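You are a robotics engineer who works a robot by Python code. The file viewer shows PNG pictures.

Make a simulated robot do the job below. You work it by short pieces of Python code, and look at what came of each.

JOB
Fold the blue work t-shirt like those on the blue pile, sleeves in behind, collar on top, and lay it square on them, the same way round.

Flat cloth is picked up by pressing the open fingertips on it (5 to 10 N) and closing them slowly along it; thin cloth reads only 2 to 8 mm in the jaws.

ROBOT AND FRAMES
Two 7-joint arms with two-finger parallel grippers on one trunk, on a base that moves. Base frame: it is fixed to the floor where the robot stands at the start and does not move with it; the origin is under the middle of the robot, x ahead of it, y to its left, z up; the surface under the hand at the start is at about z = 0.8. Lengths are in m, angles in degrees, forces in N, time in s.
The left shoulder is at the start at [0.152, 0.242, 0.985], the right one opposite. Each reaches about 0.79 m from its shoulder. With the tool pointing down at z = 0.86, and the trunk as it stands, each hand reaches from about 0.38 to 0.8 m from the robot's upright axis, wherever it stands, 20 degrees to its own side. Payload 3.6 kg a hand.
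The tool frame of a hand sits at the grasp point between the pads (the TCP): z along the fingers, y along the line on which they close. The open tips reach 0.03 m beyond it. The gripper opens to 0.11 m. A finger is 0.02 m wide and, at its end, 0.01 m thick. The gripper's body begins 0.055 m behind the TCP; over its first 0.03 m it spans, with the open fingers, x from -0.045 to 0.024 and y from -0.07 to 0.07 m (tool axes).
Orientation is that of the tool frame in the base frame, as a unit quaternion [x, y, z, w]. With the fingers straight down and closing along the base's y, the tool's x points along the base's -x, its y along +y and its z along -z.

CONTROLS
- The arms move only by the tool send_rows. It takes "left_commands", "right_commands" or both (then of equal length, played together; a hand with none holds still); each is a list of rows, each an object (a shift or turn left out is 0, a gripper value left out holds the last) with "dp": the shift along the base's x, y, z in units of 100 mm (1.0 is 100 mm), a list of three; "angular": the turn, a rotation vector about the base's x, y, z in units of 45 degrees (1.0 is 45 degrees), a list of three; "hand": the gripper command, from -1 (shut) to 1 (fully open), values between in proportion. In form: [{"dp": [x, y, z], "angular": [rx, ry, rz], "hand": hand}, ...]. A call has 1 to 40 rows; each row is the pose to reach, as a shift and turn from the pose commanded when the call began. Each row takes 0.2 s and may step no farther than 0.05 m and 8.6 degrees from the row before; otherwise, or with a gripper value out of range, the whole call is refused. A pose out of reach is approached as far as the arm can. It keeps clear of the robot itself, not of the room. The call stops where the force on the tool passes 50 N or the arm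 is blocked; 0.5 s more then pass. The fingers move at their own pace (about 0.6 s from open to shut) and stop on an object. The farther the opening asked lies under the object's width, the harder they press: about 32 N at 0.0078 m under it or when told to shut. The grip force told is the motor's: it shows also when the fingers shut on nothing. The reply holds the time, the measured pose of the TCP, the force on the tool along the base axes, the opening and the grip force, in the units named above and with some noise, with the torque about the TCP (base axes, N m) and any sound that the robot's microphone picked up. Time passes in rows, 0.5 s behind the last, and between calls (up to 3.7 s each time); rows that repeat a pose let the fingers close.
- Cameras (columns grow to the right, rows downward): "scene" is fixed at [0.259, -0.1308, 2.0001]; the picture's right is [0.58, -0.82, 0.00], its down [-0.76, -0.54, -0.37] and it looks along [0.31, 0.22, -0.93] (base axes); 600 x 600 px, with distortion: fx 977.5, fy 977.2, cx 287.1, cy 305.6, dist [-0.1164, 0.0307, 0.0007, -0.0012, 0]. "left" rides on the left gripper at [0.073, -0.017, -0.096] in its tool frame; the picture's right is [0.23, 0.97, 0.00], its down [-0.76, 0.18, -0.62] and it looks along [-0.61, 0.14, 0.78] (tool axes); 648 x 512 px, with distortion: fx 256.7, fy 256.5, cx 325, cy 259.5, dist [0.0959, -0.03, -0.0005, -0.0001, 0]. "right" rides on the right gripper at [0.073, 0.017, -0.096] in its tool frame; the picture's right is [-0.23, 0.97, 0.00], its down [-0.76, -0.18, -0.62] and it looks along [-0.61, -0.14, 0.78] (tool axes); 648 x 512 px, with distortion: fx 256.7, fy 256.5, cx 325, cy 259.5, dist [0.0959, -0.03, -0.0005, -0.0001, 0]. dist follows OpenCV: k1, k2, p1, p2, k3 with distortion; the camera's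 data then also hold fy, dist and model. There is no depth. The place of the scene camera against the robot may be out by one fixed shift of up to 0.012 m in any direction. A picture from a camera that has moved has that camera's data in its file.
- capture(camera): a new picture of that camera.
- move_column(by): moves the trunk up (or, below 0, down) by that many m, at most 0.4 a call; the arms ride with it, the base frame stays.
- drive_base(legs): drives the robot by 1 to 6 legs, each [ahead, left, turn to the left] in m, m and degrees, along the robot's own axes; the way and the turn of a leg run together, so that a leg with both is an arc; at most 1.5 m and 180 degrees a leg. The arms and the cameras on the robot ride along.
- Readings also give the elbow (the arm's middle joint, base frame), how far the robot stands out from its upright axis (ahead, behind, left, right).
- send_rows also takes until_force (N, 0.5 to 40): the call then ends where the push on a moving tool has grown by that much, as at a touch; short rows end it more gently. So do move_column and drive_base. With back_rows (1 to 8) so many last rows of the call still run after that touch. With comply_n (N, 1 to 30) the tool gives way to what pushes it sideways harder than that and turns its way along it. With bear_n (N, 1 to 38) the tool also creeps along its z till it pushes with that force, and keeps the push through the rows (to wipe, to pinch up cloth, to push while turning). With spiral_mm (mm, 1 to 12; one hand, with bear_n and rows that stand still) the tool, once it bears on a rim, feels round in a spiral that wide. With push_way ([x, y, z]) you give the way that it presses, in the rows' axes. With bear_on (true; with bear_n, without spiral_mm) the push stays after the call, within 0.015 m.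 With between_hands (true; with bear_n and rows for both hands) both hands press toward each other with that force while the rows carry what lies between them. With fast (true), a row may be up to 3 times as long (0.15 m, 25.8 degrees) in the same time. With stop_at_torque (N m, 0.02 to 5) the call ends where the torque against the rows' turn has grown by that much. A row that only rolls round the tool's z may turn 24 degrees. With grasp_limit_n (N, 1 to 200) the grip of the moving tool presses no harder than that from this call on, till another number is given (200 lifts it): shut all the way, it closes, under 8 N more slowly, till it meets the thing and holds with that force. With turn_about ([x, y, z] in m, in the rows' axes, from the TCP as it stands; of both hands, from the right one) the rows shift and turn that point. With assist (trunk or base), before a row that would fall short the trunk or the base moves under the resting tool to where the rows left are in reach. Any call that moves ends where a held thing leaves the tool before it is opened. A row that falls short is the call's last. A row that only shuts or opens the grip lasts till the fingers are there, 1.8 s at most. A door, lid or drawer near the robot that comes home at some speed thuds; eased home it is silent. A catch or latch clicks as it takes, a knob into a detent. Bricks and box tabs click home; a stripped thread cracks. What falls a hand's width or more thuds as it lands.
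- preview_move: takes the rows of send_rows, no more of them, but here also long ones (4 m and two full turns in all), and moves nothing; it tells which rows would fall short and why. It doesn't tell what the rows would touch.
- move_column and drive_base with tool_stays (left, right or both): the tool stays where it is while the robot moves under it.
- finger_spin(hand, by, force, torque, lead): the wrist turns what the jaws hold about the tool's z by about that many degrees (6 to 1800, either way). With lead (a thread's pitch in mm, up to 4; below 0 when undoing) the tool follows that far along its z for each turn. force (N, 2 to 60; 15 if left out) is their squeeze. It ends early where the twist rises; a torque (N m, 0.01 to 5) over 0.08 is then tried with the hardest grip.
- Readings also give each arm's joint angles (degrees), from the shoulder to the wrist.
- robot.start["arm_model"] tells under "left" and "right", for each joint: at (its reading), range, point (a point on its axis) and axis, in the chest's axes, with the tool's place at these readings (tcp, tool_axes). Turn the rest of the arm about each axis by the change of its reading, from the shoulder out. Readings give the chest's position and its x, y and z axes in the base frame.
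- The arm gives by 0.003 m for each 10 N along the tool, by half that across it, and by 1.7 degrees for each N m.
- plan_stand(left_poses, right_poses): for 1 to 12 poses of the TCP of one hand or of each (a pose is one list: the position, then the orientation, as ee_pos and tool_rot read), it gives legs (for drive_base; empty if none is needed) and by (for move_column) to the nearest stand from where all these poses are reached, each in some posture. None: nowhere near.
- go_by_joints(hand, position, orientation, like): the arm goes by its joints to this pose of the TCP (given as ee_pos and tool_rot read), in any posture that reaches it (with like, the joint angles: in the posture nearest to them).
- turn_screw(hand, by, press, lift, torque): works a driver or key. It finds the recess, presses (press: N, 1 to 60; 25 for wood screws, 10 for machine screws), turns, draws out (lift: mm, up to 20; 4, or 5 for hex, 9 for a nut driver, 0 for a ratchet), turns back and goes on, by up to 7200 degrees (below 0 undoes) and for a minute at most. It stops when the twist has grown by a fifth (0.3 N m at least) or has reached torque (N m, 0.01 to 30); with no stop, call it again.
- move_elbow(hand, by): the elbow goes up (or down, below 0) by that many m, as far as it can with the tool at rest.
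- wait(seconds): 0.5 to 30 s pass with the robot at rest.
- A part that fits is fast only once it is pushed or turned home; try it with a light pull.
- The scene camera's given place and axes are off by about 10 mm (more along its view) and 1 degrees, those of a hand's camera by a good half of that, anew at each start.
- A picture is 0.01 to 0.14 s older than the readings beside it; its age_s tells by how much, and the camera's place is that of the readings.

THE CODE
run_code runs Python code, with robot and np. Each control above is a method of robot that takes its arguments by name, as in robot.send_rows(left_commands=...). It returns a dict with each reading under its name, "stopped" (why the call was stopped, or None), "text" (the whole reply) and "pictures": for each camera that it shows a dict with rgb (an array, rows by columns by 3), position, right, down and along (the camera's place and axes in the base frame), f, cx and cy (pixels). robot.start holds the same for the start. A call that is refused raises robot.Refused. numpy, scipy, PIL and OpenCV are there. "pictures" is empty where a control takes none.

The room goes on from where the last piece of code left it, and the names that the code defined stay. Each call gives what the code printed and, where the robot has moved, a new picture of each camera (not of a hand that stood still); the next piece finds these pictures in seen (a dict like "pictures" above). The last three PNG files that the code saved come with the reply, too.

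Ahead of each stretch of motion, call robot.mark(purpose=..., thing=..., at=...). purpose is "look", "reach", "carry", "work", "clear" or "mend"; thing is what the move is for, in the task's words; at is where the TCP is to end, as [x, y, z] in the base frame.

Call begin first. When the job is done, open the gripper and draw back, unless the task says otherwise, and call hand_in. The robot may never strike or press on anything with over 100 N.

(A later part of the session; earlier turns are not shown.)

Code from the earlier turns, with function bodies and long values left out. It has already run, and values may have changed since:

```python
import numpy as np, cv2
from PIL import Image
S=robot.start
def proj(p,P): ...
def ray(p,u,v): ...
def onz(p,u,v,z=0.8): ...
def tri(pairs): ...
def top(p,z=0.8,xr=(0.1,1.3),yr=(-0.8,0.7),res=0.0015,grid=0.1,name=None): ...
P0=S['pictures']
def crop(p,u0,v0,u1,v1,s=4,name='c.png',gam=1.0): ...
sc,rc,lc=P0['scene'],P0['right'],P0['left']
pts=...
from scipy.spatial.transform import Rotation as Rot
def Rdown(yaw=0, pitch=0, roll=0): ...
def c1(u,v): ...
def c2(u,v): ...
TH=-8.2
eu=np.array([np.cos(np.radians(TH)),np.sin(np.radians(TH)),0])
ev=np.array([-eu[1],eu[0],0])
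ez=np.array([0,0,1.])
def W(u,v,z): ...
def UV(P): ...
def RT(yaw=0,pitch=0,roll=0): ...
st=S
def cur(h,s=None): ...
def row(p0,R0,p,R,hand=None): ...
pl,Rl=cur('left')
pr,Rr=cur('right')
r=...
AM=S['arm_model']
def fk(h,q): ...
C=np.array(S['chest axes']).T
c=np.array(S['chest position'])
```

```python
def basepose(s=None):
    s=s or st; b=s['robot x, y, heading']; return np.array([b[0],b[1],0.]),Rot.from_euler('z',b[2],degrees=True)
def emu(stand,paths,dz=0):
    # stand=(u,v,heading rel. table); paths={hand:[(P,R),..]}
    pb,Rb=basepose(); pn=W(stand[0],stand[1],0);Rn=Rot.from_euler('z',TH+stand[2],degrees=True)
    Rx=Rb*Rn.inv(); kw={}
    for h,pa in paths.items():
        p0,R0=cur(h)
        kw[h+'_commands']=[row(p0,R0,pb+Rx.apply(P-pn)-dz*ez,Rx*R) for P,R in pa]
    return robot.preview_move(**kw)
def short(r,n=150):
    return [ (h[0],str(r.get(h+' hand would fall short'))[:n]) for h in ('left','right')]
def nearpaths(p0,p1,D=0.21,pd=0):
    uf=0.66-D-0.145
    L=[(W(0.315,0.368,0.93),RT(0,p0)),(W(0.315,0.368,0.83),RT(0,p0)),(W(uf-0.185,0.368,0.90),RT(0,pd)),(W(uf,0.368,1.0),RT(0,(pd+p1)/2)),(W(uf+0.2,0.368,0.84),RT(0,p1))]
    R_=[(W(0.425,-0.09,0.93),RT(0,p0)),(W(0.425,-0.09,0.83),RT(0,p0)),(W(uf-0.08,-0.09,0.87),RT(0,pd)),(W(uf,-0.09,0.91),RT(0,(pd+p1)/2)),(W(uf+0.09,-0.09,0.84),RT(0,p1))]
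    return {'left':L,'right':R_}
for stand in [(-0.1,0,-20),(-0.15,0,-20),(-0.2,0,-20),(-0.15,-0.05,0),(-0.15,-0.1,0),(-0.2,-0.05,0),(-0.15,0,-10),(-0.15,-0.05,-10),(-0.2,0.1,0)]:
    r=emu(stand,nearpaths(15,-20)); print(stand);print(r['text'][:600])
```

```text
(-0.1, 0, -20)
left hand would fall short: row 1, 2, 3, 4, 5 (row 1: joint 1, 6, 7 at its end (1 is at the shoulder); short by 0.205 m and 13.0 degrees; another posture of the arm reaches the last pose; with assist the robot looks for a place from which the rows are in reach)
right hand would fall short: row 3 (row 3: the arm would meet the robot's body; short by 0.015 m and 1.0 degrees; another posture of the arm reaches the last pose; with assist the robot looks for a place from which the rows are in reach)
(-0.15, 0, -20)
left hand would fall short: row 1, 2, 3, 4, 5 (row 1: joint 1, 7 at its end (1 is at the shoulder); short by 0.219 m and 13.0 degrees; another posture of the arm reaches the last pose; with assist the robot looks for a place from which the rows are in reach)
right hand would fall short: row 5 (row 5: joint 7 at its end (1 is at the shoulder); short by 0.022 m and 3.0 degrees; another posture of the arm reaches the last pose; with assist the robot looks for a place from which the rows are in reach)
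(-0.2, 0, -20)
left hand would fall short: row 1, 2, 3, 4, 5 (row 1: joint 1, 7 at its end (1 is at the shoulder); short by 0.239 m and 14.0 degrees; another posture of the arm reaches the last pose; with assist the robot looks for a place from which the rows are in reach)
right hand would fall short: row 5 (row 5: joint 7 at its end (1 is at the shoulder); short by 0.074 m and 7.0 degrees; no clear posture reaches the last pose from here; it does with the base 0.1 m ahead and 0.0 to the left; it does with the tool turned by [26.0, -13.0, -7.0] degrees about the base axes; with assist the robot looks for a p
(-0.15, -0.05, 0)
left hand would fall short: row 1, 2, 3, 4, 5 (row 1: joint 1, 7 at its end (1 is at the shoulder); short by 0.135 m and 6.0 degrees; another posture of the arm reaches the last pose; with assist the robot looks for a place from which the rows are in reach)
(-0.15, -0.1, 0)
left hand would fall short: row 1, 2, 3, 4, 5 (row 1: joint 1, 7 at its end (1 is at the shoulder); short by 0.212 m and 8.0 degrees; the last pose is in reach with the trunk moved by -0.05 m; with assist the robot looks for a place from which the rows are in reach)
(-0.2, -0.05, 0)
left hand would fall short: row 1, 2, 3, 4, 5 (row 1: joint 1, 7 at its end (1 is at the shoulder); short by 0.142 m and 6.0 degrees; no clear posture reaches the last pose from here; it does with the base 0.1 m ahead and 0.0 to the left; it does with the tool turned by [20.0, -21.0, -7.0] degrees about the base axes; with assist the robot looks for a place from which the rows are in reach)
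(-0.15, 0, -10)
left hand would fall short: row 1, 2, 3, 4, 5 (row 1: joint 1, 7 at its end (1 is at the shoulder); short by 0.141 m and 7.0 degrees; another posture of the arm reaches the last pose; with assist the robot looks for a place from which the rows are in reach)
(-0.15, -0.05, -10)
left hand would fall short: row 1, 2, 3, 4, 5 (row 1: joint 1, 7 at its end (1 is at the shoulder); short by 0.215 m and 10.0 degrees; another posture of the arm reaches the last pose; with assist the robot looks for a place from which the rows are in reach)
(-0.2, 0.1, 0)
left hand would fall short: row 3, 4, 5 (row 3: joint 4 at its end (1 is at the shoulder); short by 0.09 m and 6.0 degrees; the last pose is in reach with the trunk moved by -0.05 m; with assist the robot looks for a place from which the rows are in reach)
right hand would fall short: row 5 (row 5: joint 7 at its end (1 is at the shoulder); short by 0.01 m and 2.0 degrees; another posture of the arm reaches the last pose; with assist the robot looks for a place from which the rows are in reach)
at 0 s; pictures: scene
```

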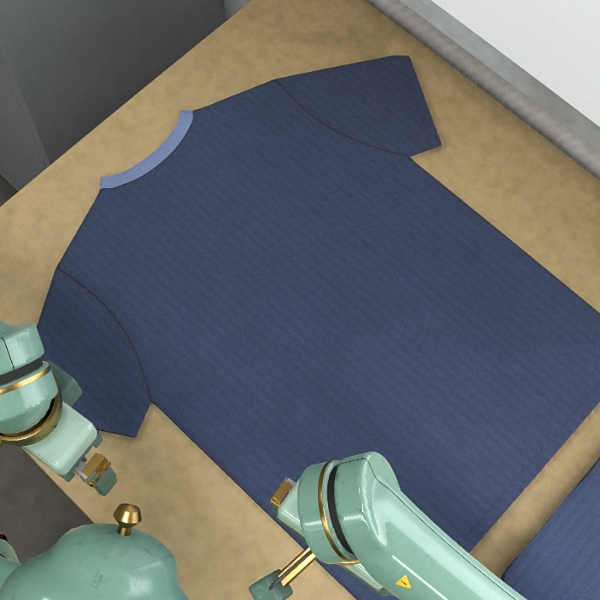

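```python
def rotm(a,t):
    K=np.array([[0,-a[2],a[1]],[a[2],0,-a[0]],[-a[1],a[0],0]]);return np.eye(3)+np.sin(t)*K+(1-np.cos(t))*K@K
MD={h:dict(a=[np.array(x)/np.linalg.norm(x) for x in AM[h]['axis']],p=[np.array(x) for x in AM[h]['point']],at=np.array(AM[h]['at']),rg=np.array(AM[h]['range']),tcp=np.array(AM[h]['tcp']),T=np.array(AM[h]['tool_axes']).T) for h in AM}
def fk(h,q):
    m=MD[h];R=np.eye(3);t=np.zeros(3);P_=np.zeros((7,3));A_=np.zeros((7,3));d=np.radians(np.asarray(q)-m['at'])
    for i in range(7):
        P_[i]=R@m['p'][i]+t;A_[i]=R@m['a'][i]
        Ri=rotm(m['a'][i],d[i]);t=R@(m['p'][i]-Ri@m['p'][i])+t;R=R@Ri
    return R@m['tcp']+t,R@m['T'],P_,A_
def ik(h,q,p,R,it=40,ns=1.0):
    m=MD[h];q=np.array(q,float);lo,hi=m['rg'].T
    for k in range(it):
        pp,RR,P_,A_=fk(h,q)
        e=np.r_[p-pp,0.3*Rot.from_matrix(R@RR.T).as_rotvec()]
        J=np.r_[np.cross(A_,pp-P_).T,0.3*A_.T]
        Jp=J.T@np.linalg.inv(J@J.T+1e-4*np.eye(6))
        g=(1/(q-lo+3)**2-1/(hi-q+3)**2)*60
        dq=Jp@e+(ns if k<it-6 else 0)*(np.eye(7)-Jp@J)@np.clip(g,-.15,.15)
        s=np.abs(dq).max()
        if s>0.25:dq*=0.25/s
        q=np.clip(q+np.degrees(dq),lo,hi)
    pp,RR,P_,A_=fk(h,q)
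    err=np.linalg.norm(p-pp)+0.3*Rot.from_matrix(R@RR.T).magnitude()
    return q,err,min((q-lo).min(),(hi-q).min()),P_
def chest(stand,cx,cz,bow):
    Rb=Rot.from_euler('z',TH+stand[2],degrees=True)
    return W(stand[0],stand[1],0)+Rb.apply([cx,0,cz]),(Rb*Rot.from_euler('y',bow,degrees=True)).as_matrix()
def evalpath(stand,paths,ch,q0=None,verbose=False):
    c,C=chest(stand,*ch);out={}
    for h,pa in paths.items():
        q=(q0 or {}).get(h,st[h+'_joint angles']);ms=[]
        for P,R in pa:
            q,e,mg,P_=ik(h,q,C.T@(P-c),C.T@R.as_matrix())
            ms.append(int(mg) if e<0.004 else -int(e*1000))
            if verbose: print(h,UV(P),q.round(0),round(e,3),'elbow',UV(C@P_[3]+c))
        out[h[0]]=ms
    return out
for ch in [(0.134,0.992,21.8),(0.06,1.192,10),(0.02,1.292,3)]:
    print(ch)
    for stand in [(-0.1,0.1,0),(-0.15,0.1,0),(-0.1,0,0),(-0.15,0,0),(-0.1,0.05,-15),(-0.05,0.05,-15)]:
        print('  ',stand,evalpath(stand,nearpaths(15,-20),ch))
```

```text
(0.134, 0.992, 21.8)
   (-0.1, 0.1, 0) {'l': [1, -53, -224, 2, -85], 'r': [24, 18, -96, 14, 14]}
   (-0.15, 0.1, 0) {'l': [11, 5, -161, -16, -162], 'r': [23, 30, 0, 23, 5]}
   (-0.1, 0, 0) {'l': [-29, 1, -236, -101, -163], 'r': [30, 25, 0, 22, 26]}
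   (-0.15, 0, 0) {'l': [-28, 5, -131, -112, -344], 'r': [33, 37, 8, 32, 15]}
   (-0.1, 0.05, -15) {'l': [-9, -102, -277, -97, -104], 'r': [30, 37, 9, 31, 9]}
   (-0.05, 0.05, -15) {'l': [-98, -195, -327, -109, -67], 'r': [33, 27, 0, 23, 20]}
(0.06, 1.192, 10)
   (-0.1, 0.1, 0) {'l': [11, 12, -172, 15, -215], 'r': [35, 28, 8, 29, 6]}
   (-0.15, 0.1, 0) {'l': [22, 21, -60, 9, -255], 'r': [31, 35, 18, 24, -32]}
   (-0.1, 0, 0) {'l': [17, 21, -74, -26, -243], 'r': [36, 30, 16, 36, 13]}
   (-0.15, 0, 0) {'l': [15, 25, 1, -37, -319], 'r': [37, 35, 25, 34, -13]}
   (-0.1, 0.05, -15) {'l': [4, 11, -231, 10, -245], 'r': [32, 29, 25, 28, -47]}
   (-0.05, 0.05, -15) {'l': [-60, 1, -309, 5, -103], 'r': [36, 31, 15, 36, 7]}
(0.02, 1.292, 3)
   (-0.1, 0.1, 0) {'l': [19, 13, 4, 16, -266], 'r': [34, 34, 22, 28, -64]}
   (-0.15, 0.1, 0) {'l': [27, 24, 13, 8, -321], 'r': [28, 24, 30, 19, -127]}
   (-0.1, 0, 0) {'l': [26, 24, 12, -4, -322], 'r': [34, 33, 25, 36, -76]}
   (-0.15, 0, 0) {'l': [22, 28, 19, -29, -383], 'r': [33, 27, 32, 25, -146]}
   (-0.1, 0.05, -15) {'l': [16, 7, -4, 8, -207], 'r': [26, 18, 30, 20, -172]}
   (-0.05, 0.05, -15) {'l': [7, -19, -127, 15, -152], 'r': [32, 27, 24, 30, -106]}
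at 0 s; pictures: none, as the robot has not moved
```

```python
robot.mark(purpose='reach',thing='blue work t-shirt',at=[0.3145,0.1592,1.33])
st=robot.move_column(by=0.2)
print(st['text'])
```

```text
time: 3.0
left_ee_pos: [0.3153, 0.1593, 1.3299]
left_tool_rot: [-0.003, 1.0, -0.003, -0.001]
left_force: [0.1, 0.0, 0.0]
left_wrist_torque: [0.0, 0.02, 0.01]
left_opening: 0.1099
left_finger_force: 0.0
left_joint angles: [149.7, 37.8, -87.0, 103.2, -96.1, 143.3, -159.6]
left_elbow: [0.2349, 0.41, 1.3971]
right_ee_pos: [0.3971, -0.1024, 1.2598]
right_tool_rot: [0.0, 1.0, 0.001, 0.0]
right_force: [0.0, 0.5, 0.1]
right_wrist_torque: [-0.05, -0.01, 0.01]
right_opening: 0.1099
right_finger_force: 0.1
right_joint angles: [139.7, 28.0, -93.5, 97.7, -95.2, 125.2, -151.7]
right_elbow: [0.2891, -0.3619, 1.3799]
trunk travel left (down, up): [-0.305, 0.458]
robot x, y, heading: [-0.0025, 0.0004, -0.2]
stands out: [0.46, 0.27, 0.47, 0.43]
chest position: [0.0526, 0.0002, 1.192]
chest axes: [[0.9896, 0.0, -0.1438], [0.0, 1.0, -0.0001], [0.1438, 0.0001, 0.9896]]
at 3 s; pictures: scene, right, left
```

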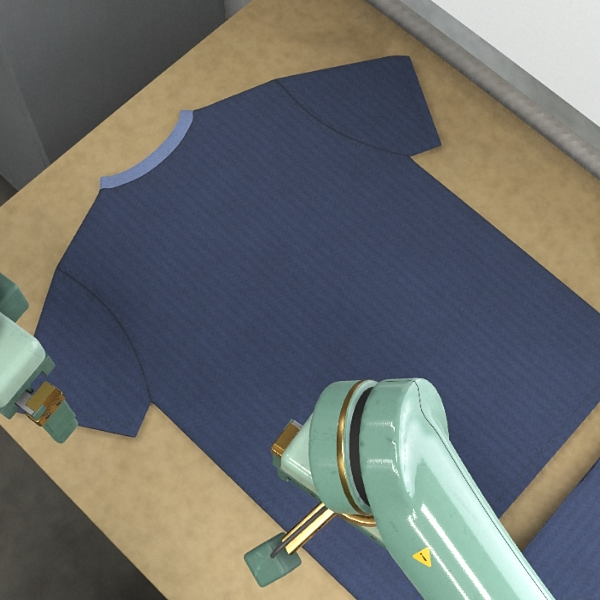

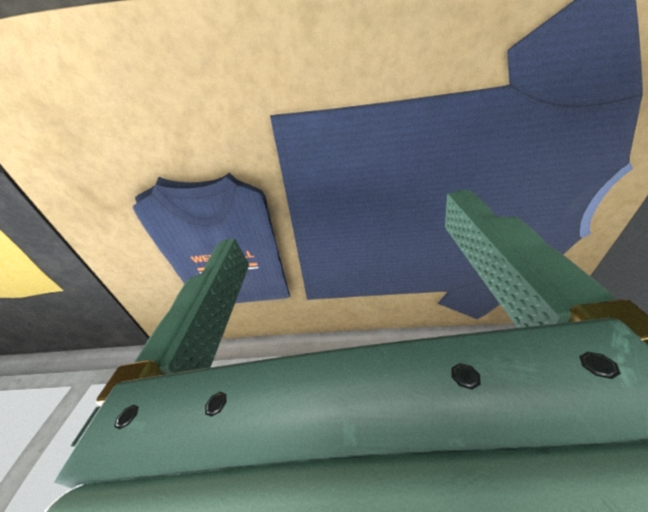

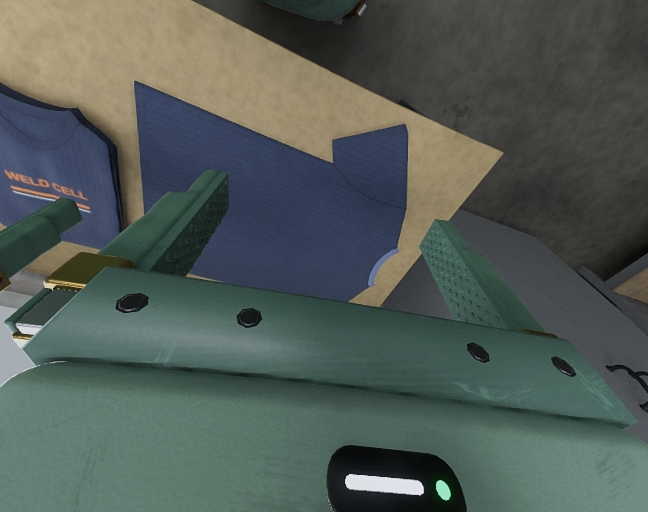

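```python
P1=dict(seen)
def topuv(p,z=0.803,ur=(0.1,1.15),vr=(-0.6,0.7),res=0.00125,grid=0.05,name=None,gam=0.8,marks=(),alpha=0.18):
    us=np.arange(ur[1],ur[0],-res);vs=np.arange(vr[1],vr[0],-res)
    U,V=np.meshgrid(us,vs,indexing='ij')
    uv=proj(p,U[...,None]*eu+V[...,None]*ev+z*ez)
    uv=np.nan_to_num(uv,nan=-10).astype(np.float32)
    im=cv2.remap(np.ascontiguousarray(p['rgb']),uv[...,0],uv[...,1],cv2.INTER_CUBIC)
    im=(255*(im/255.)**gam).astype(np.uint8)
    ov=im.copy()
    for x in np.arange(np.ceil(ur[0]/grid)*grid,ur[1],grid):
        r=int(round((ur[1]-x)/res));cv2.line(ov,(0,r),(im.shape[1],r),(255,255,255),1)
    for y in np.arange(np.ceil(vr[0]/grid)*grid,vr[1],grid):
        c=int(round((vr[1]-y)/res));cv2.line(ov,(c,0),(c,im.shape[0]),(255,255,255),1)
    im=cv2.addWeighted(im,1-alpha,ov,alpha,0)
    for x in np.arange(np.ceil(ur[0]/grid)*grid,ur[1],grid):
        cv2.putText(im,'%.2f'%x,(2,int(round((ur[1]-x)/res))-2),0,0.36,(255,255,0),1)
    for y in np.arange(np.ceil(vr[0]/grid)*grid,vr[1],grid):
        cv2.putText(im,'%.2f'%y,(int(round((vr[1]-y)/res))+1,12),0,0.33,(255,255,0),1)
    for (a,b) in marks: cv2.circle(im,(int(round((vr[1]-b)/res)),int(round((ur[1]-a)/res))),3,(255,0,0),-1)
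    if name: Image.fromarray(im).save(name)
    return im
crop(P1['right'],110,100,340,320,5,'c1.png',0.8)
crop(P1['left'],0,60,170,280,5,'c2.png',0.8)
topuv(P1['right'],name='t1.png');
```

```text
at 3 s; pictures: c1.png, c2.png, t1.png
```

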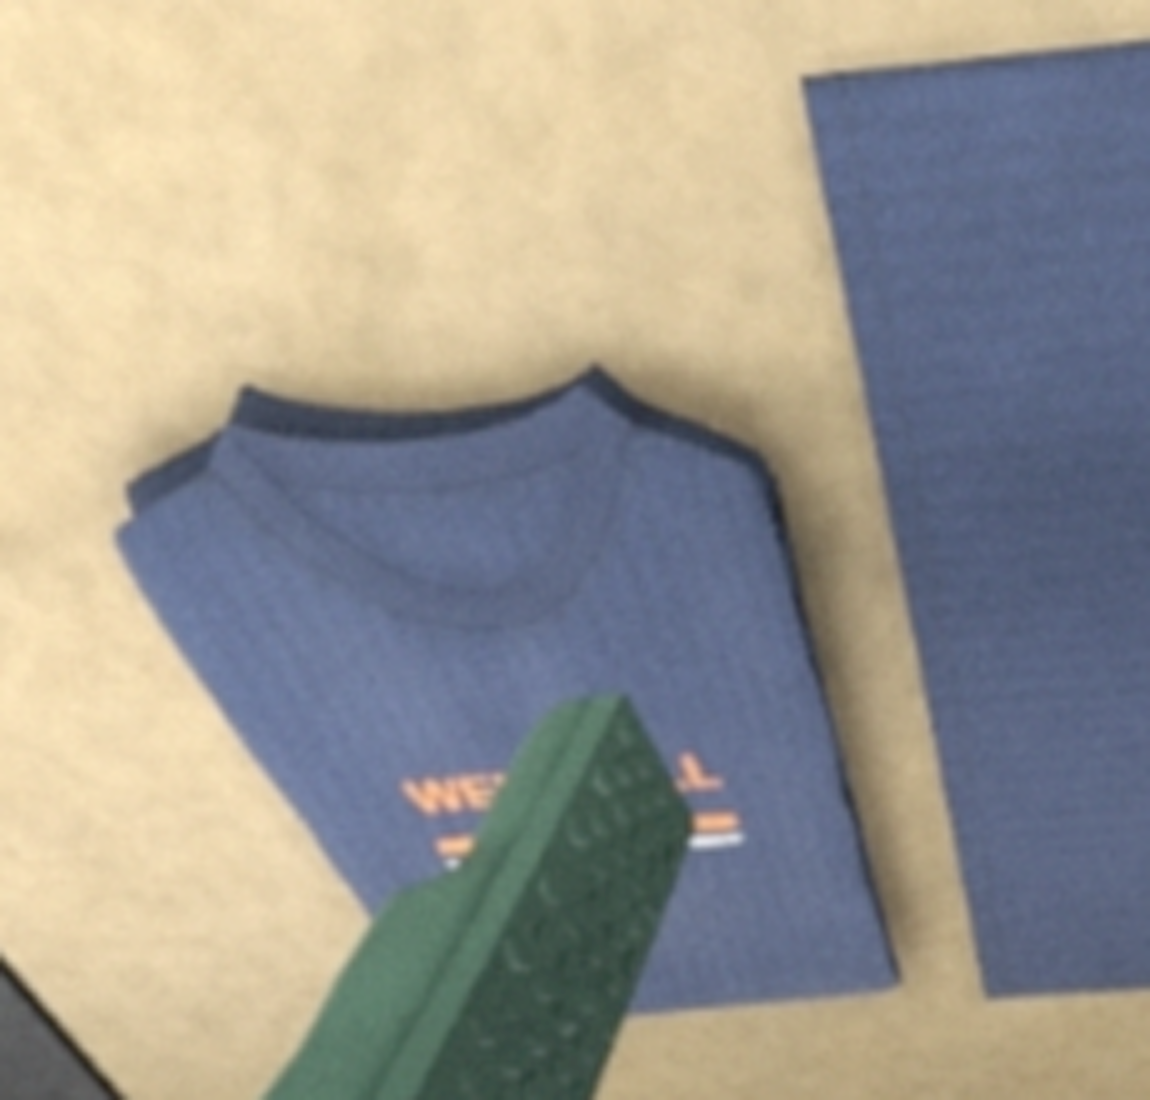

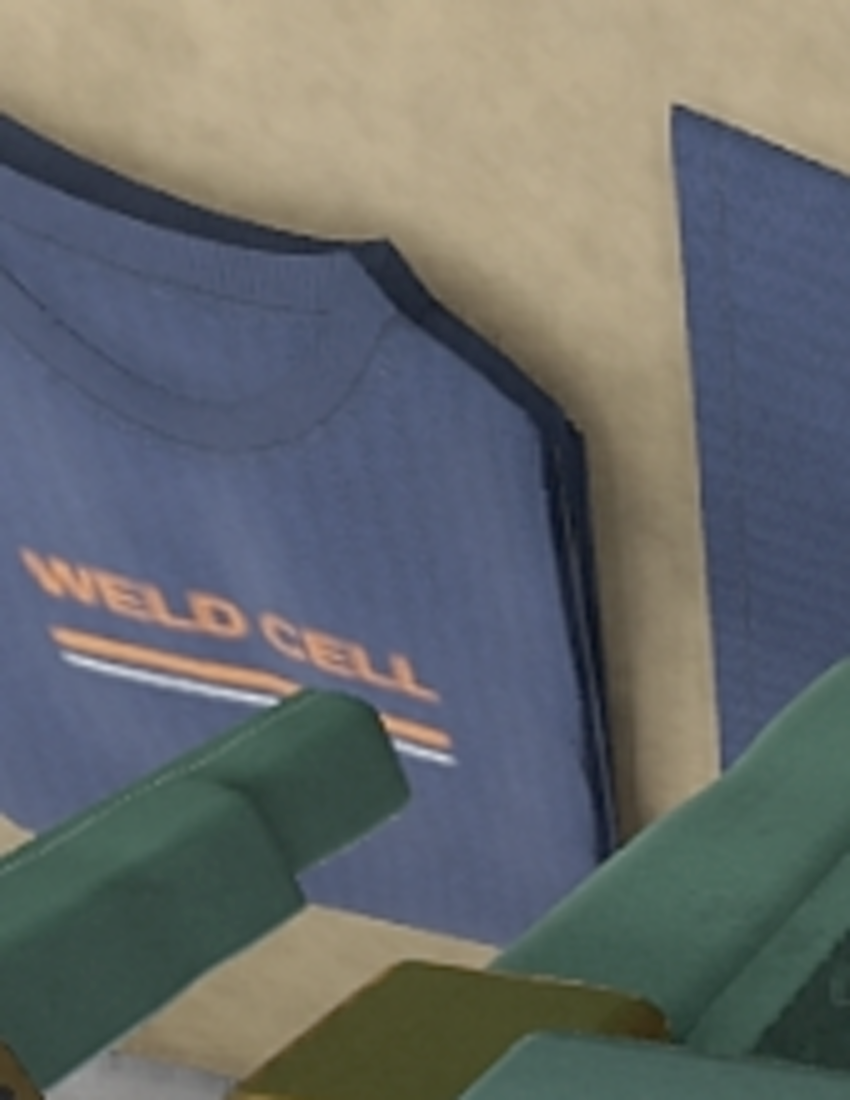

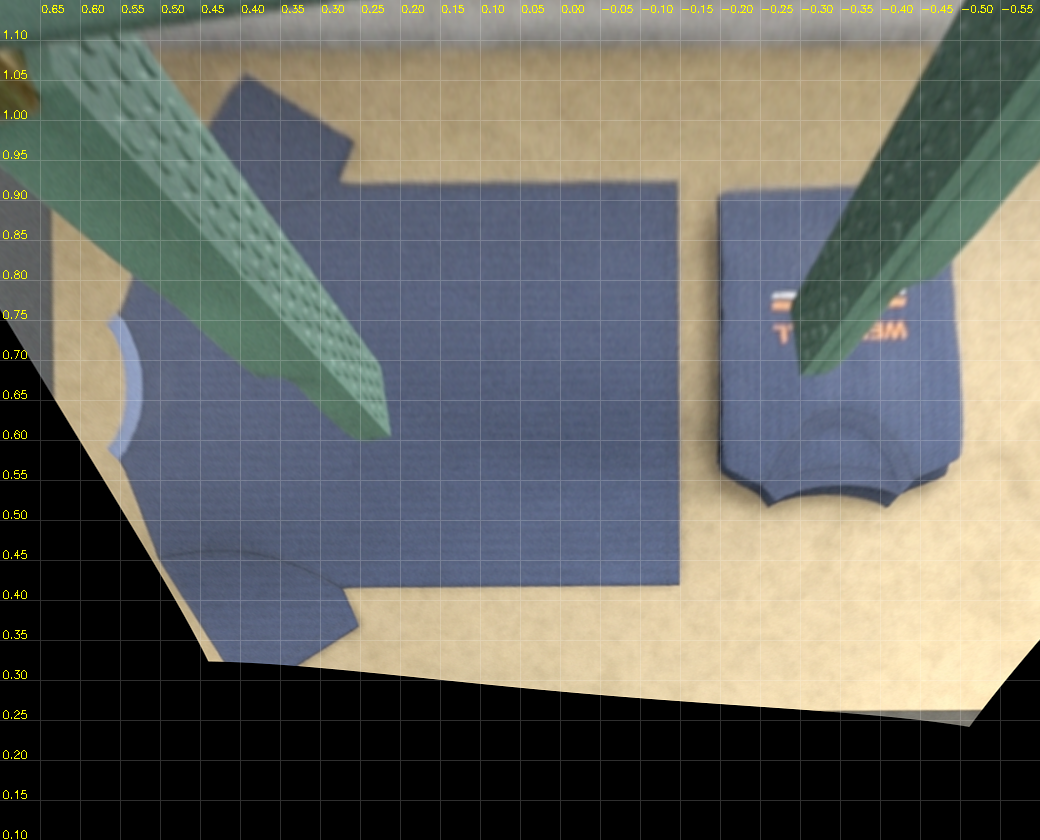

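```python
from scipy.optimize import least_squares
def cr(u0,v0,s): return lambda u,v:(u0+(u+0.5)/s-0.5,v0+(v+0.5)/s-0.5)
def sub(p,u,v,w=4):
    im=p['rgb'].astype(np.float32); g=(im[...,0]-im[...,2])/(im.sum(-1)+30)*255
    g=cv2.GaussianBlur(g,(0,0),0.6)
    c=cv2.cornerSubPix(g,np.array([[[u,v]]],np.float32),(w,w),(-1,-1),(3,50,0.01))[0,0]
    return tuple(map(float,c))
a=cr(110,100,5);b=cr(0,60,5);c_=cr(20,180,4)
OBS=[]
def add(cam,p,d,refine=True):
    for k,uv in d.items():
        uv2=sub(p,*uv) if refine else uv
        if np.hypot(uv2[0]-uv[0],uv2[1]-uv[1])>2.5: print('far',cam,k,uv,uv2); uv2=uv
        OBS.append((cam,p,k,uv2))
add('scene',sc,{k:pts[k] for k in ['armpit_n','cuffl_n','col_n','col_f','cuffu_f','cuffl_f','armpit_f']})
add('right',P0['right'],dict(hem_n=(246,146),armpit_n=(609,102),cuffl_n=(612,51)))
add('left',P0['left'],dict(hem_n=(50,97),armpit_n=(334,203),cuffl_n=(333,174),cuffu_n=(433,155),tc=(564,190)))
add('right',P1['right'],dict(hem_n=a(803,77),hem_f=a(986,997),armpit_n=(509,85),cuffl_n=(507,50),armpit_f=(446,292),cuffl_f=(438,304),cuffu_f=(477,318)))
add('left',P1['left'],dict(hem_n=b(673,104),armpit_n=(333,163),cuffl_n=(332,141),cuffu_n=(406,124),tc=(503,152)))
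add('right',P1['right'],dict(p_colL=a(588,388),p_colR=a(230,428),p_shR=a(116,538),p_shL=a(757,470),p_w=a(742,838),p_lL=a(596,366),p_lR=a(246,385)),False)
add('left',P1['left'],dict(p_colL=b(348,250),p_shL=b(541,425),p_w=b(455,762),p_lL=b(388,240)),False)
add('right',P0['right'],dict(p_shR=c_(142,347),p_colR=c_(265,236),p_colL=c_(660,188),p_lL=c_(686,160),p_lR=c_(290,183),p_w=c_(870,610)),False)
CAL={k:np.zeros(6) for k in ('scene','left','right')}
def fix(cam,p,x=None):
    x=CAL[cam] if x is None else x
    M=np.array([p['right'],p['down'],p['along']]).T
    M2=M@Rot.from_rotvec(x[3:]).as_matrix();q=dict(p)
    q['position']=p['position']+M@x[:3];q['right'],q['down'],q['along']=M2.T
    return q
def bundle(OBS,zt=None,extra=None):
    names=sorted({o[2] for o in OBS});cams=['scene','left','right']
    X0=[]
    for n in names:
        o=[o for o in OBS if o[2]==n][0];X0+=list(onz(o[1],*o[3],0.83 if n[:2]=='p_' else 0.803))
    def f(x):
        r=[]
        for cam,p,k,uv in OBS:
            i=names.index(k);j=cams.index(cam)
            r+=list((proj(fix(cam,p,x[6*j:6*j+6]),x[19+3*i:22+3*i])-uv)/0.7)
        for i,n in enumerate(names):
            if n[:2]!='p_': r.append((x[21+3*i]-x[18]+(0.003 if n=='tc' else 0))/0.001)
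        for j,s in enumerate((1,0.55,0.55)):
            r+=list(x[6*j:6*j+3]/(0.007*s))+list(x[6*j+3:6*j+6]/(np.radians(0.7)*s))
        r.append((x[18]-(zt or 0.803))/(0.002 if zt else 0.01))
        return np.array(r)
    s=least_squares(f,np.r_[np.zeros(18),0.803,X0],loss='soft_l1')
    for j,cn in enumerate(cams): CAL[cn]=s.x[6*j:6*j+6];print(cn,CAL[cn][:3],np.degrees(CAL[cn][3:]))
    print('z',s.x[18],'rms',np.sqrt(np.mean(s.fun[:2*len(OBS)]**2))*0.7)
    return {n:s.x[19+3*i:22+3*i] for i,n in enumerate(names)}
PT=bundle(OBS)
for k,v in PT.items(): print(k,UV(v))
topuv(fix('right',P1['right']),z=PT['p_w'][2],ur=(0.45,0.95),vr=(-0.55,-0.1),res=0.0006,name='t1.png');
topuv(fix('left',P1['left']),z=PT['p_w'][2],ur=(0.45,0.95),vr=(-0.55,-0.1),res=0.0006,name='t2.png');
```

```text
scene [0.0012 0.0012 0.0002] [-0.2582  0.2547 -0.8315]
left [ 0.0015  0.003  -0.0017] [-0.3619 -0.5879 -0.1435]
right [-0.0013 -0.002   0.0023] [ 0.3584 -0.397  -0.304 ]
z 0.8048604530284069 rms 0.2691367902372024
armpit_f [0.9077 0.2641 0.8048]
armpit_n [0.4094 0.2616 0.8047]
col_f [0.7337 0.5503 0.8049]
col_n [0.5814 0.5502 0.8049]
cuffl_f [0.9539 0.2453 0.805 ]
cuffl_n [0.3643 0.2425 0.8047]
cuffu_f [1.036  0.3777 0.8048]
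cuffu_n [0.2801 0.3742 0.8049]
hem_f [ 0.908  -0.1495  0.8049]
hem_n [ 0.4155 -0.1527  0.8051]
p_colL [ 0.5107 -0.2616  0.8284]
p_colR [ 0.5212 -0.4112  0.827 ]
p_lL [ 0.5122 -0.264   0.8038]
p_lR [ 0.5105 -0.4091  0.8076]
p_shL [ 0.5524 -0.2001  0.8296]
p_shR [ 0.5588 -0.4722  0.8405]
p_w [ 0.7443 -0.2528  0.8398]
tc [0.2524 0.6112 0.8018]
at 3 s; pictures: t1.png, t2.png
```

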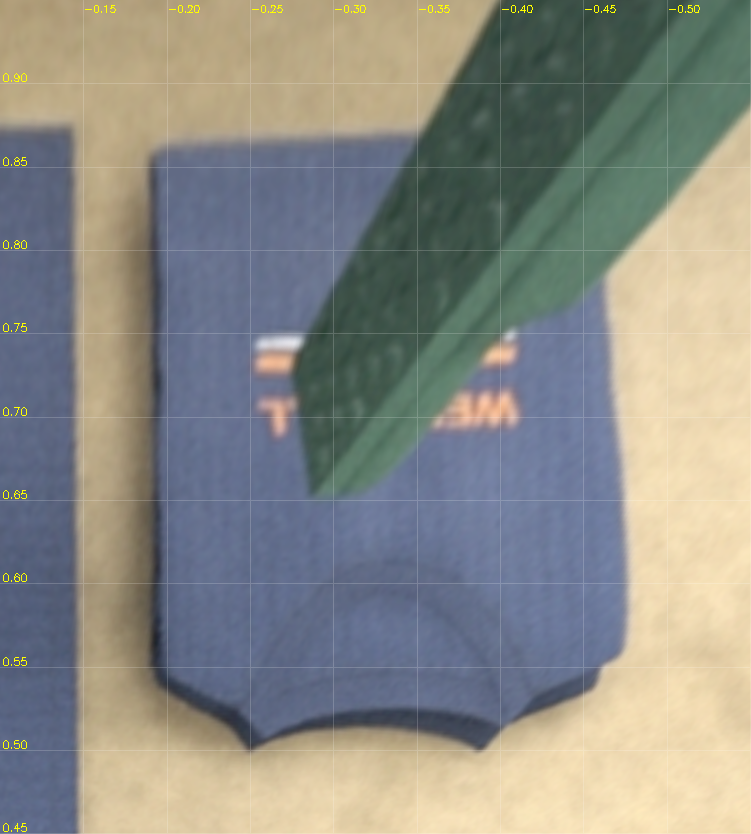

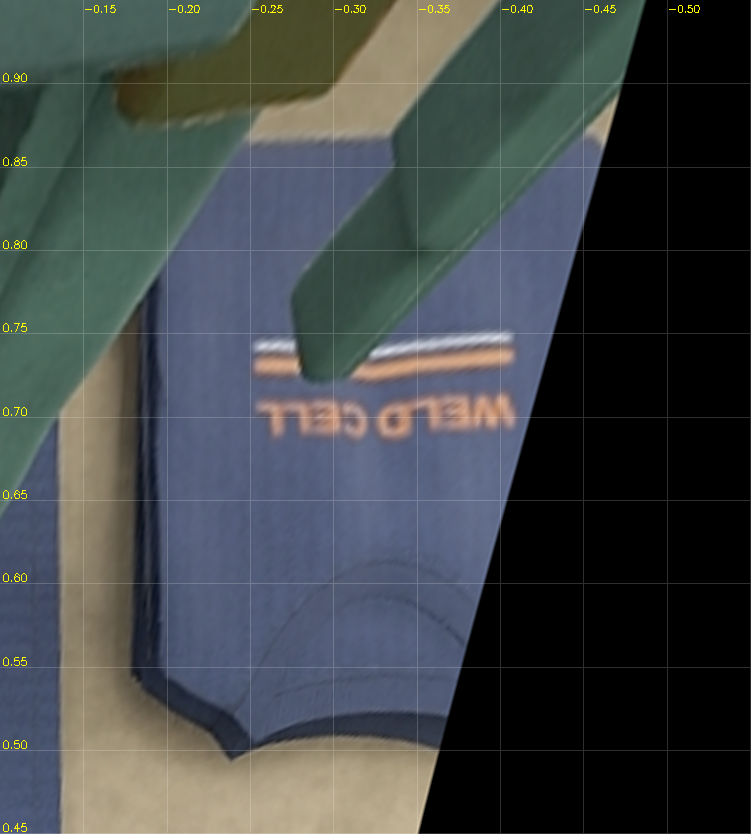

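```python
CH=(0.0526,1.192,8.27)
def RY(yaw,pitch,flip=0): return RT(yaw,pitch)*Rot.from_euler('z',flip,degrees=True)
def evalseq(seq,q0=None,verbose=False):
    # seq: list of (stand, {hand:(P,R)})
    q={h:np.array((q0 or {}).get(h,st[h+'_joint angles']),float) for h in ('left','right')};out={'left':[],'right':[]}
    for stand,d in seq:
        c,C=chest(stand,*CH)
        for h,(P,R) in d.items():
            q[h],e,mg,P_=ik(h,q[h],C.T@(P-c),C.T@R.as_matrix())
            out[h].append(int(mg) if e<0.004 else -int(e*1000))
            if verbose: print(h,UV(P),q[h].round(0),round(e,3),'elbow',UV(C@P_[3]+c))
    return out,q
def near_seq(ub,vb,hd,drv,p0,p1,flip):
    A=(ub,vb,hd);B=(ub+drv,vb,hd);uf=0.31;d=0.06
    vl,vr=0.358,-0.09
    def s(stand,ul,zl,ur,zr,p): return (stand,{'left':(W(ul,vl,zl),RY(0,p,flip)),'right':(W(ur,vr,zr),RY(0,p,flip))})
    return [s(A,0.319,0.9,0.43,0.9,p0),s(A,0.319,0.83,0.43,0.83,p0),s(A,0.125,0.9,0.23,0.87,0),s(A,uf-d,1.0,uf-d,0.9,p1/2),s(B,uf+d,1.0,uf+d,0.9,p1/2),s(B,uf+0.2,0.84,uf+0.095,0.84,p1)]
qflip={'left':[110,40,-80,100,-96,110,20],'right':[110,40,-80,100,-96,110,20]}
for flip in (0,180):
  for ub,vb,hd in [(-0.2,0.1,0),(-0.25,0.1,0),(-0.2,0.05,0),(-0.2,0.08,-10),(-0.25,0.08,-10)]:
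    for drv in (0.12,0.25):
        print(flip,ub,vb,hd,drv,evalseq(near_seq(ub,vb,hd,drv,30,-30,flip),qflip if flip else None)[0])
```

```text
0 -0.2 0.1 0 0.12 {'left': [12, 5, 6, 6, 6, -242], 'right': [29, 25, 32, 19, 19, -29]}
0 -0.2 0.1 0 0.25 {'left': [12, 5, 6, 6, 11, -32], 'right': [29, 25, 32, 19, 16, 21]}
0 -0.25 0.1 0 0.12 {'left': [20, 15, 16, -8, -8, -338], 'right': [32, 34, 31, 10, 10, -126]}
0 -0.25 0.1 0 0.25 {'left': [20, 15, 16, -8, 17, -102], 'right': [32, 34, 31, 10, 27, 12]}
0 -0.2 0.05 0 0.12 {'left': [16, 8, 8, -8, -7, -296], 'right': [29, 25, 34, 24, 24, -11]}
0 -0.2 0.05 0 0.25 {'left': [16, 8, 8, -8, 10, -65], 'right': [29, 25, 34, 24, 19, 27]}
0 -0.2 0.08 -10 0.12 {'left': [8, 0, -4, 3, 4, -233], 'right': [35, 31, 35, 14, 14, -100]}
0 -0.2 0.08 -10 0.25 {'left': [8, 0, -4, 3, 4, -16], 'right': [35, 31, 35, 14, 27, 16]}
0 -0.25 0.08 -10 0.12 {'left': [16, 9, 9, -7, -7, -287], 'right': [20, 14, 27, 2, 2, -219]}
0 -0.25 0.08 -10 0.25 {'left': [16, 9, 9, -7, 11, -66], 'right': [20, 14, 27, 2, 29, 5]}
180 -0.2 0.1 0 0.12 {'left': [10, 3, 6, 43, 43, -53], 'right': [26, 23, 32, 45, 46, 42]}
180 -0.2 0.1 0 0.25 {'left': [10, 3, 6, 43, 11, 43], 'right': [26, 23, 32, 45, 16, 42]}
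180 -0.25 0.1 0 0.12 {'left': [19, 14, 16, 44, 44, -120], 'right': [33, 33, 39, 44, 45, 32]}
180 -0.25 0.1 0 0.25 {'left': [19, 14, 16, 44, 23, 41], 'right': [33, 33, 39, 44, 27, 44]}
180 -0.2 0.05 0 0.12 {'left': [14, 7, 8, 44, 44, -57], 'right': [26, 24, 34, 44, 45, 39]}
180 -0.2 0.05 0 0.25 {'left': [14, 7, 8, 44, 13, 43], 'right': [26, 24, 34, 44, 19, 44]}
180 -0.2 0.08 -10 0.12 {'left': [7, 0, -4, 33, 33, 9], 'right': [31, 30, 40, 42, 42, 22]}
180 -0.2 0.08 -10 0.25 {'left': [7, 0, -4, 33, 4, 47], 'right': [31, 30, 40, 42, 27, 42]}
180 -0.25 0.08 -10 0.12 {'left': [14, 8, 9, 42, 43, -66], 'right': [26, 19, 42, 34, 35, -44]}
180 -0.25 0.08 -10 0.25 {'left': [14, 8, 9, 42, 14, 47], 'right': [26, 19, 42, 34, 39, 39]}
at 3 s; pictures: none, as the robot has not moved
```

```python
def far_seq(ub,vb,hd,drv,p0,p1):
    A=(ub,vb,hd);B=(ub-drv,vb,hd);uf=0.587;d=drv/2
    vl,vr=0.358,-0.09
    def s(stand,ul,zl,ur,zr,p): return (stand,{'left':(W(ul,vl,zl),RY(0,p,180)),'right':(W(ur,vr,zr),RY(0,p,180))})
    return [s(A,0.79,0.87,0.68,0.87,p0),s(A,0.79,0.83,0.68,0.83,p0),s(A,uf+d,0.98,uf,0.9,(p0+p1)/2),s(B,uf-d,0.98,uf,0.9,(p0+p1)/2),s(B,uf-0.2,0.84,uf-0.095,0.84,p1)]
for ub in (0.08,0.12):
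  for hd in (0,-10):
    for p0 in (0,15):
        print(ub,hd,p0,evalseq(far_seq(ub,0.1,hd,0.28,p0,50),qflip)[0])
for ub,vb,hd in [(-0.28,0.1,-10),(-0.3,0.1,-10),(-0.28,0.1,-5)]:
    print(ub,vb,hd,evalseq(near_seq(ub,vb,hd,0.25,35,-40,180),qflip)[0])
q=RT(0,0).as_quat()
for u in (0.1,0.0,-0.1):
    r=robot.plan_stand(left_poses=[[*W(u,0.3,0.9),*q],[*W(u,0.0,0.9),*q]],right_poses=[[*W(u,-0.1,0.9),*q],[*W(u,0.1,0.9),*q]]);print(u,r['legs'],r['by'])
```

```text
0.08 0 0 {'left': [-54, -65, 39, 38, -161], 'right': [46, 44, 17, -56, -1167]}
0.08 0 15 {'left': [9, -15, -1136, -515, -544], 'right': [36, 36, 3, -37, -924]}
0.08 -10 0 {'left': [-13, -24, 33, 32, -211], 'right': [24, 19, 23, -107, 10]}
0.08 -10 15 {'left': [46, 43, 25, 25, -212], 'right': [36, 34, 11, -93, 10]}
0.12 0 0 {'left': [-11, -22, 34, 33, -216], 'right': [44, 44, 11, -7, -983]}
0.12 0 15 {'left': [45, 42, 26, 26, -216], 'right': [32, 31, -14, 32, -66]}
0.12 -10 0 {'left': [45, 38, 28, 28, -267], 'right': [34, 32, 19, -60, -950]}
0.12 -10 15 {'left': [41, 42, 21, 21, -268], 'right': [36, 36, 4, -42, -770]}
-0.28 0.1 -10 {'left': [9, 2, 14, 41, 24, 35], 'right': [23, -13, -831, -277, -1673, -1816]}
-0.3 0.1 -10 {'left': [12, 6, 18, 41, 29, 9], 'right': [-12, -43, 39, 17, 45, 24]}
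-0.28 0.1 -5 {'left': [12, 5, 18, 42, 29, 9], 'right': [35, 29, 42, 37, 44, 39]}
0.1 [[-0.075, 0.0, 0.0]] 0.2
0.0 [[0.15, 0.075, 0.0]] 0.2
-0.1 [[0.075, 0.0, 0.0]] -0.1
at 3 s; pictures: scene
```

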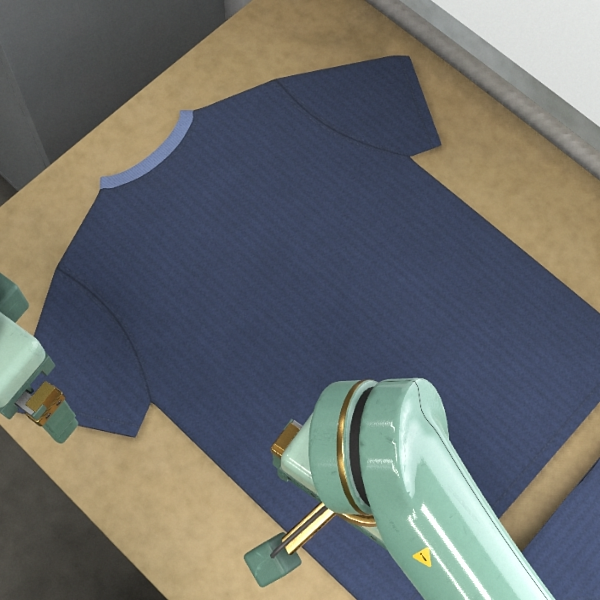

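```python
def appr(p0,vl=0.358,vr=-0.11,ul=0.319,ur=0.43,ub=-0.28):
    L=[(W(ub+0.42,0.3,1.22),RY(60,0)),(W(ul-0.07,vl,1.05),RY(120,0)),(W(ul-0.02,vl,0.92),RY(0,p0,180)),(W(ul,vl,0.83),RY(0,p0,180))]
    R_=[(W(ub+0.5,-0.05,1.18),RY(-60,0)),(W(ur-0.07,vr,1.05),RY(-120,0)),(W(ur-0.02,vr,0.92),RY(0,p0,180)),(W(ur,vr,0.83),RY(0,p0,180))]
    return L,R_
for stand in [(-0.28,0.1,-5),(-0.26,0.1,0),(-0.28,0.1,0)]:
  for p0 in (20,30):
    L,R_=appr(p0,ub=stand[0])
    L+=[(W(0.125,0.358,0.9),RY(0,0,180)),(W(0.2,0.358,0.98),RY(0,-15,180))]
    R_+=[(W(0.225,-0.09,0.87),RY(0,0,180)),(W(0.31,-0.09,0.9),RY(0,-15,180))]
    print(stand,p0,emu(stand,{'left':L,'right':R_})['text'][:700])
```

```text
(-0.28, 0.1, -5) 20 left hand would fall short: row 3, 4, 5, 6 (row 3: joint 3, 7 at its end (1 is at the shoulder); short by 0.073 m and 157.0 degrees; another posture of the arm reaches the last pose; with assist the robot looks for a place from which the rows are in reach)
right hand would fall short: row 4 (row 4: the arm is stretched; short by 0.032 m and 0.0 degrees; another posture of the arm reaches the last pose; with assist the robot looks for a place from which the rows are in reach)
(-0.28, 0.1, -5) 30 left hand would fall short: row 3, 4, 5, 6 (row 3: joint 3, 7 at its end (1 is at the shoulder); short by 0.07 m and 148.0 degrees; another posture of the arm reaches the last pose; with assist the robot looks for a place from which the rows are in reach)
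(-0.26, 0.1, 0) 20 right hand would fall short: row 3, 4, 5, 6 (row 3: joint 7 at its end (1 is at the shoulder); short by 0.086 m and 184.0 degrees; another posture of the arm reaches the last pose; with assist the robot looks for a place from which the rows are in reach)
(-0.26, 0.1, 0) 30 right hand would fall short: row 3, 4, 5, 6 (row 3: joint 3, 7 at its end (1 is at the shoulder); short by 0.085 m and 182.0 degrees; another posture of the arm reaches the last pose; with assist the robot looks for a place from which the rows are in reach)
(-0.28, 0.1, 0) 20 right hand would fall short: row 3 (row 3: joint 7 at its end (1 is at the shoulder); short by 0.091 m and 195.0 degrees; another posture of the arm reaches the last pose; with assist the robot looks for a place from which the rows are in reach)
(-0.28, 0.1, 0) 30 right hand would fall short: row 3, 4, 5, 6 (row 3: joint 7 at its end (1 is at the shoulder); short by 0.092 m and 195.0 degrees; another posture of the arm reaches the last pose; with assist the robot looks for a place from which the rows are in reach)
at 3 s; pictures: scene
```

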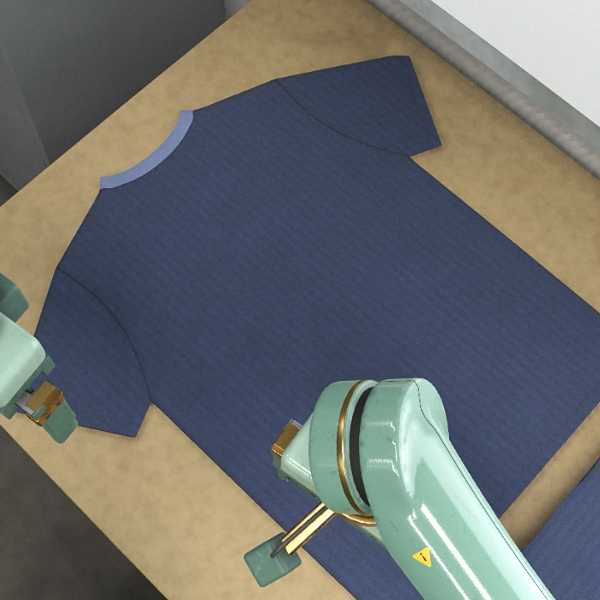

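```python
from scipy.interpolate import PchipInterpolator
def mkrows(p0,R0,path):
    rows=[];prev=np.zeros(3)
    for w in path:
        rv=(w[1]*R0.inv()).as_rotvec();n=np.linalg.norm(rv)
        if n>1e-6:
            alt=rv*(n-2*np.pi)/n
            if np.linalg.norm(alt-prev)<np.linalg.norm(rv-prev): rv=alt
        prev=rv
        d={'dp':[float(x) for x in (np.asarray(w[0])-p0)/0.1],'angular':[float(x) for x in rv/np.radians(45)]}
        if len(w)>2 and w[2] is not None: d['hand']=float(np.clip(w[2],-1,1))
        rows.append(d)
    return rows
def emu(stand,paths):
    pb,Rb=basepose(); pn=W(stand[0],stand[1],0);Rn=Rot.from_euler('z',TH+stand[2],degrees=True)
    Rx=Rb*Rn.inv(); kw={}
    for h,pa in paths.items():
        p0,R0=cur(h); kw[h+'_commands']=mkrows(p0,R0,[(pb+Rx.apply(w[0]-pn),Rx*w[1]) for w in pa])
    return robot.preview_move(**kw)
for stand in [(-0.28,0.1,-5),(-0.26,0.1,0),(-0.28,0.1,0)]:
  for p0 in (20,30):
    L,R_=appr(p0,ub=stand[0])
    L+=[(W(0.125,0.358,0.9),RY(0,0,180)),(W(0.2,0.358,0.98),RY(0,-15,180))]
    R_+=[(W(0.225,-0.09,0.87),RY(0,0,180)),(W(0.31,-0.09,0.9),RY(0,-15,180))]
    print(stand,p0,emu(stand,{'left':L,'right':R_})['text'][:700])
```

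```text
(-0.28, 0.1, -5) 20 right hand would fall short: row 4 (row 4: the arm is stretched; short by 0.032 m and 0.0 degrees; another posture of the arm reaches the last pose; with assist the robot looks for a place from which the rows are in reach)
(-0.28, 0.1, -5) 30 every row is in reach
(-0.26, 0.1, 0) 20 every row is in reach
(-0.26, 0.1, 0) 30 every row is in reach
(-0.28, 0.1, 0) 20 every row is in reach
(-0.28, 0.1, 0) 30 every row is in reach
at 3 s; pictures: scene
```

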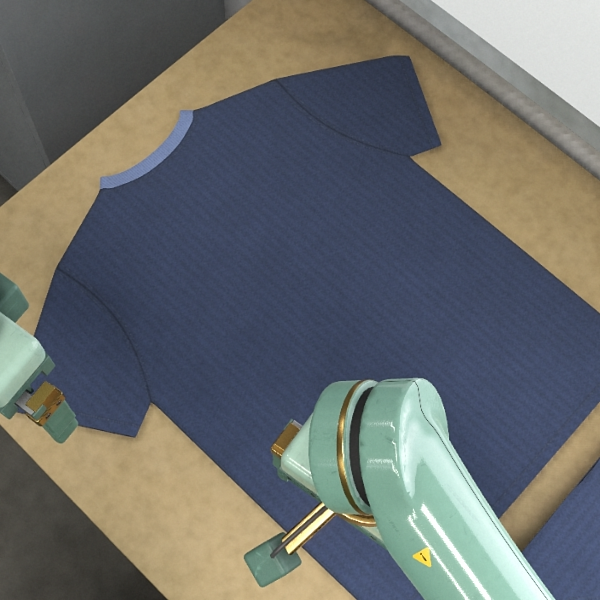

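```python
def leg_to(u,v,hd):
    pb,Rb=basepose(); h0=st['robot x, y, heading'][2]; dth=TH+hd-h0
    d=Rb.inv().apply(W(u,v,0)-pb); t=np.radians(dth)
    k=1 if abs(t)<1e-4 else (t/2)/np.sin(t/2)
    d=Rot.from_euler('z',-t/2).apply(d)*k
    return [float(d[0]),float(d[1]),float(dth)]
def stand_now():
    pb,_=basepose(); return (*UV(pb)[:2],st['robot x, y, heading'][2]-TH)
def HG(w): return 2*w/0.11-1
def ypr(R):
    # yaw,pitch,roll with flip folded in yaw (pitch in the hand's own sense)
    M=Rot.from_euler('z',-TH,degrees=True)*R*Rot.from_matrix([[-1,0,0],[0,1,0],[0,0,-1.]]).inv()
    y,p,r=M.as_euler('ZYX',degrees=True); return np.array([y,-p,r])
def spline(h,keys,n,ease=True):
    # keys: (time 0..1,u,v,z,yaw,pitch,opening); hand's own yaw/pitch; starts from the present pose
    p0,R0=cur(h);y=ypr(R0);y[0]+=360*np.round((keys[0][4]-y[0])/360) if YAW.get(h) is None else 360*np.round((YAW[h]-y[0])/360)
    K=np.array([[0,*UV(p0),y[0],y[1],OPEN[h]]]+[list(k) for k in keys],float)
    f=PchipInterpolator(K[:,0],K[:,1:]);t=np.arange(1,n+1)/n
    if ease: t=0.6*t+0.4*(3*t**2-2*t**3)
    return [(W(*x[:3]),RT(x[3],x[4],y[2]*(1-tt)),HG(x[5])) for x,tt in zip(f(t),t)]
def report(s):
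    print('t',s['time'],'stopped',s['stopped'],'stand',np.round(stand_now(),3))
    for h in ('left','right'):
        p,R=cur(h,s);print(h,UV(p),ypr(R).round(1),'F',s[h+'_force'],'open',s[h+'_opening'],'grip',s[h+'_finger_force'],'q',s[h+'_joint angles'],'elb',UV(s[h+'_elbow']).round(2))
    for l in s['text'].split('\n'):
        if not l.startswith(('left_','right_','time','trunk','robot x','stands','chest')): print('  >',l)
def torows(paths):
    return {h+'_commands':mkrows(*cur(h),pa) for h,pa in paths.items()}
def go(paths,check=True,**kw):
    global st
    rows=torows(paths)
    if check:
        r=robot.preview_move(**rows)
        if 'every row' not in r['text']: print(r['text']); raise SystemExit('preview failed')
    st=robot.send_rows(**rows,**kw)
    for h,pa in paths.items():
        if len(pa[-1])>2 and pa[-1][2] is not None: OPEN[h]=(pa[-1][2]+1)*0.055
        y=ypr(cur(h)[1])[0]; t=YT.get(h,YAW[h]); YAW[h]=y+360*np.round((t-y)/360)
    YT.clear(); report(st); return st
YAW={'left':0,'right':0};YT={};OPEN={'left':0.11,'right':0.11}
robot.mark(purpose='reach',thing='near sleeve and hem corner of the t-shirt',at=list(W(0.319,0.358,0.835)))
st=robot.drive_base(legs=[leg_to(-0.27,0.1,0)]);report(st)
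P2=dict(st['pictures'])
w=0.05
paths={'left':spline('left',[(0.5,0.22,0.33,1.08,100,0,0.08),(1,0.313,0.358,0.875,180,-28,w)],30),
       'right':spline('right',[(0.5,0.30,-0.07,1.06,-100,0,0.08),(1,0.424,-0.113,0.875,-180,-28,w)],30)}
YT.update(left=180,right=-180)
go(paths);
```

```text
t 5.5 stopped None stand [-0.269  0.102 -0.3  ]
left [0.0416 0.261  1.3312] [ 0.2 -0.3 -0.3] F [-0.3, 0.0, 0.1] open 0.1099 grip 0.0 q [149.8, 37.6, -87.3, 102.9, -96.0, 143.6, -160.0] elb [-0.04  0.51  1.4 ]
right [ 0.1219 -0.      1.2614] [-0.2  0.1 -0.2] F [-0.4, 0.4, 0.3] open 0.1099 grip 0.0 q [140.0, 27.7, -93.7, 97.5, -95.3, 125.4, -151.8] elb [ 0.01 -0.26  1.38]
t 12.6 stopped None stand [-0.269  0.102 -0.3  ]
left [0.3145 0.3579 0.8746] [-179.9  -28.1    0.3] F [-0.1, 0.0, 0.1] open 0.0499 grip 0.0 q [70.6, 46.6, -77.9, 94.8, -153.1, 76.6, 32.2] elb [0.01 0.55 1.09]
right [ 0.4241 -0.1133  0.8745] [-179.9  -28.2   -0.1] F [-0.2, 0.4, -0.2] open 0.0499 grip 0.0 q [81.9, 24.3, -88.0, 56.7, -135.5, 64.5, 22.7] elb [ 0.08 -0.24  1.11]
  > left joints allow a turn about the tool's z of: [240.0, -150.0]
  > right joints allow a turn about the tool's z of: [160.0, -200.0]
at 13 s; pictures: scene, right, left
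```

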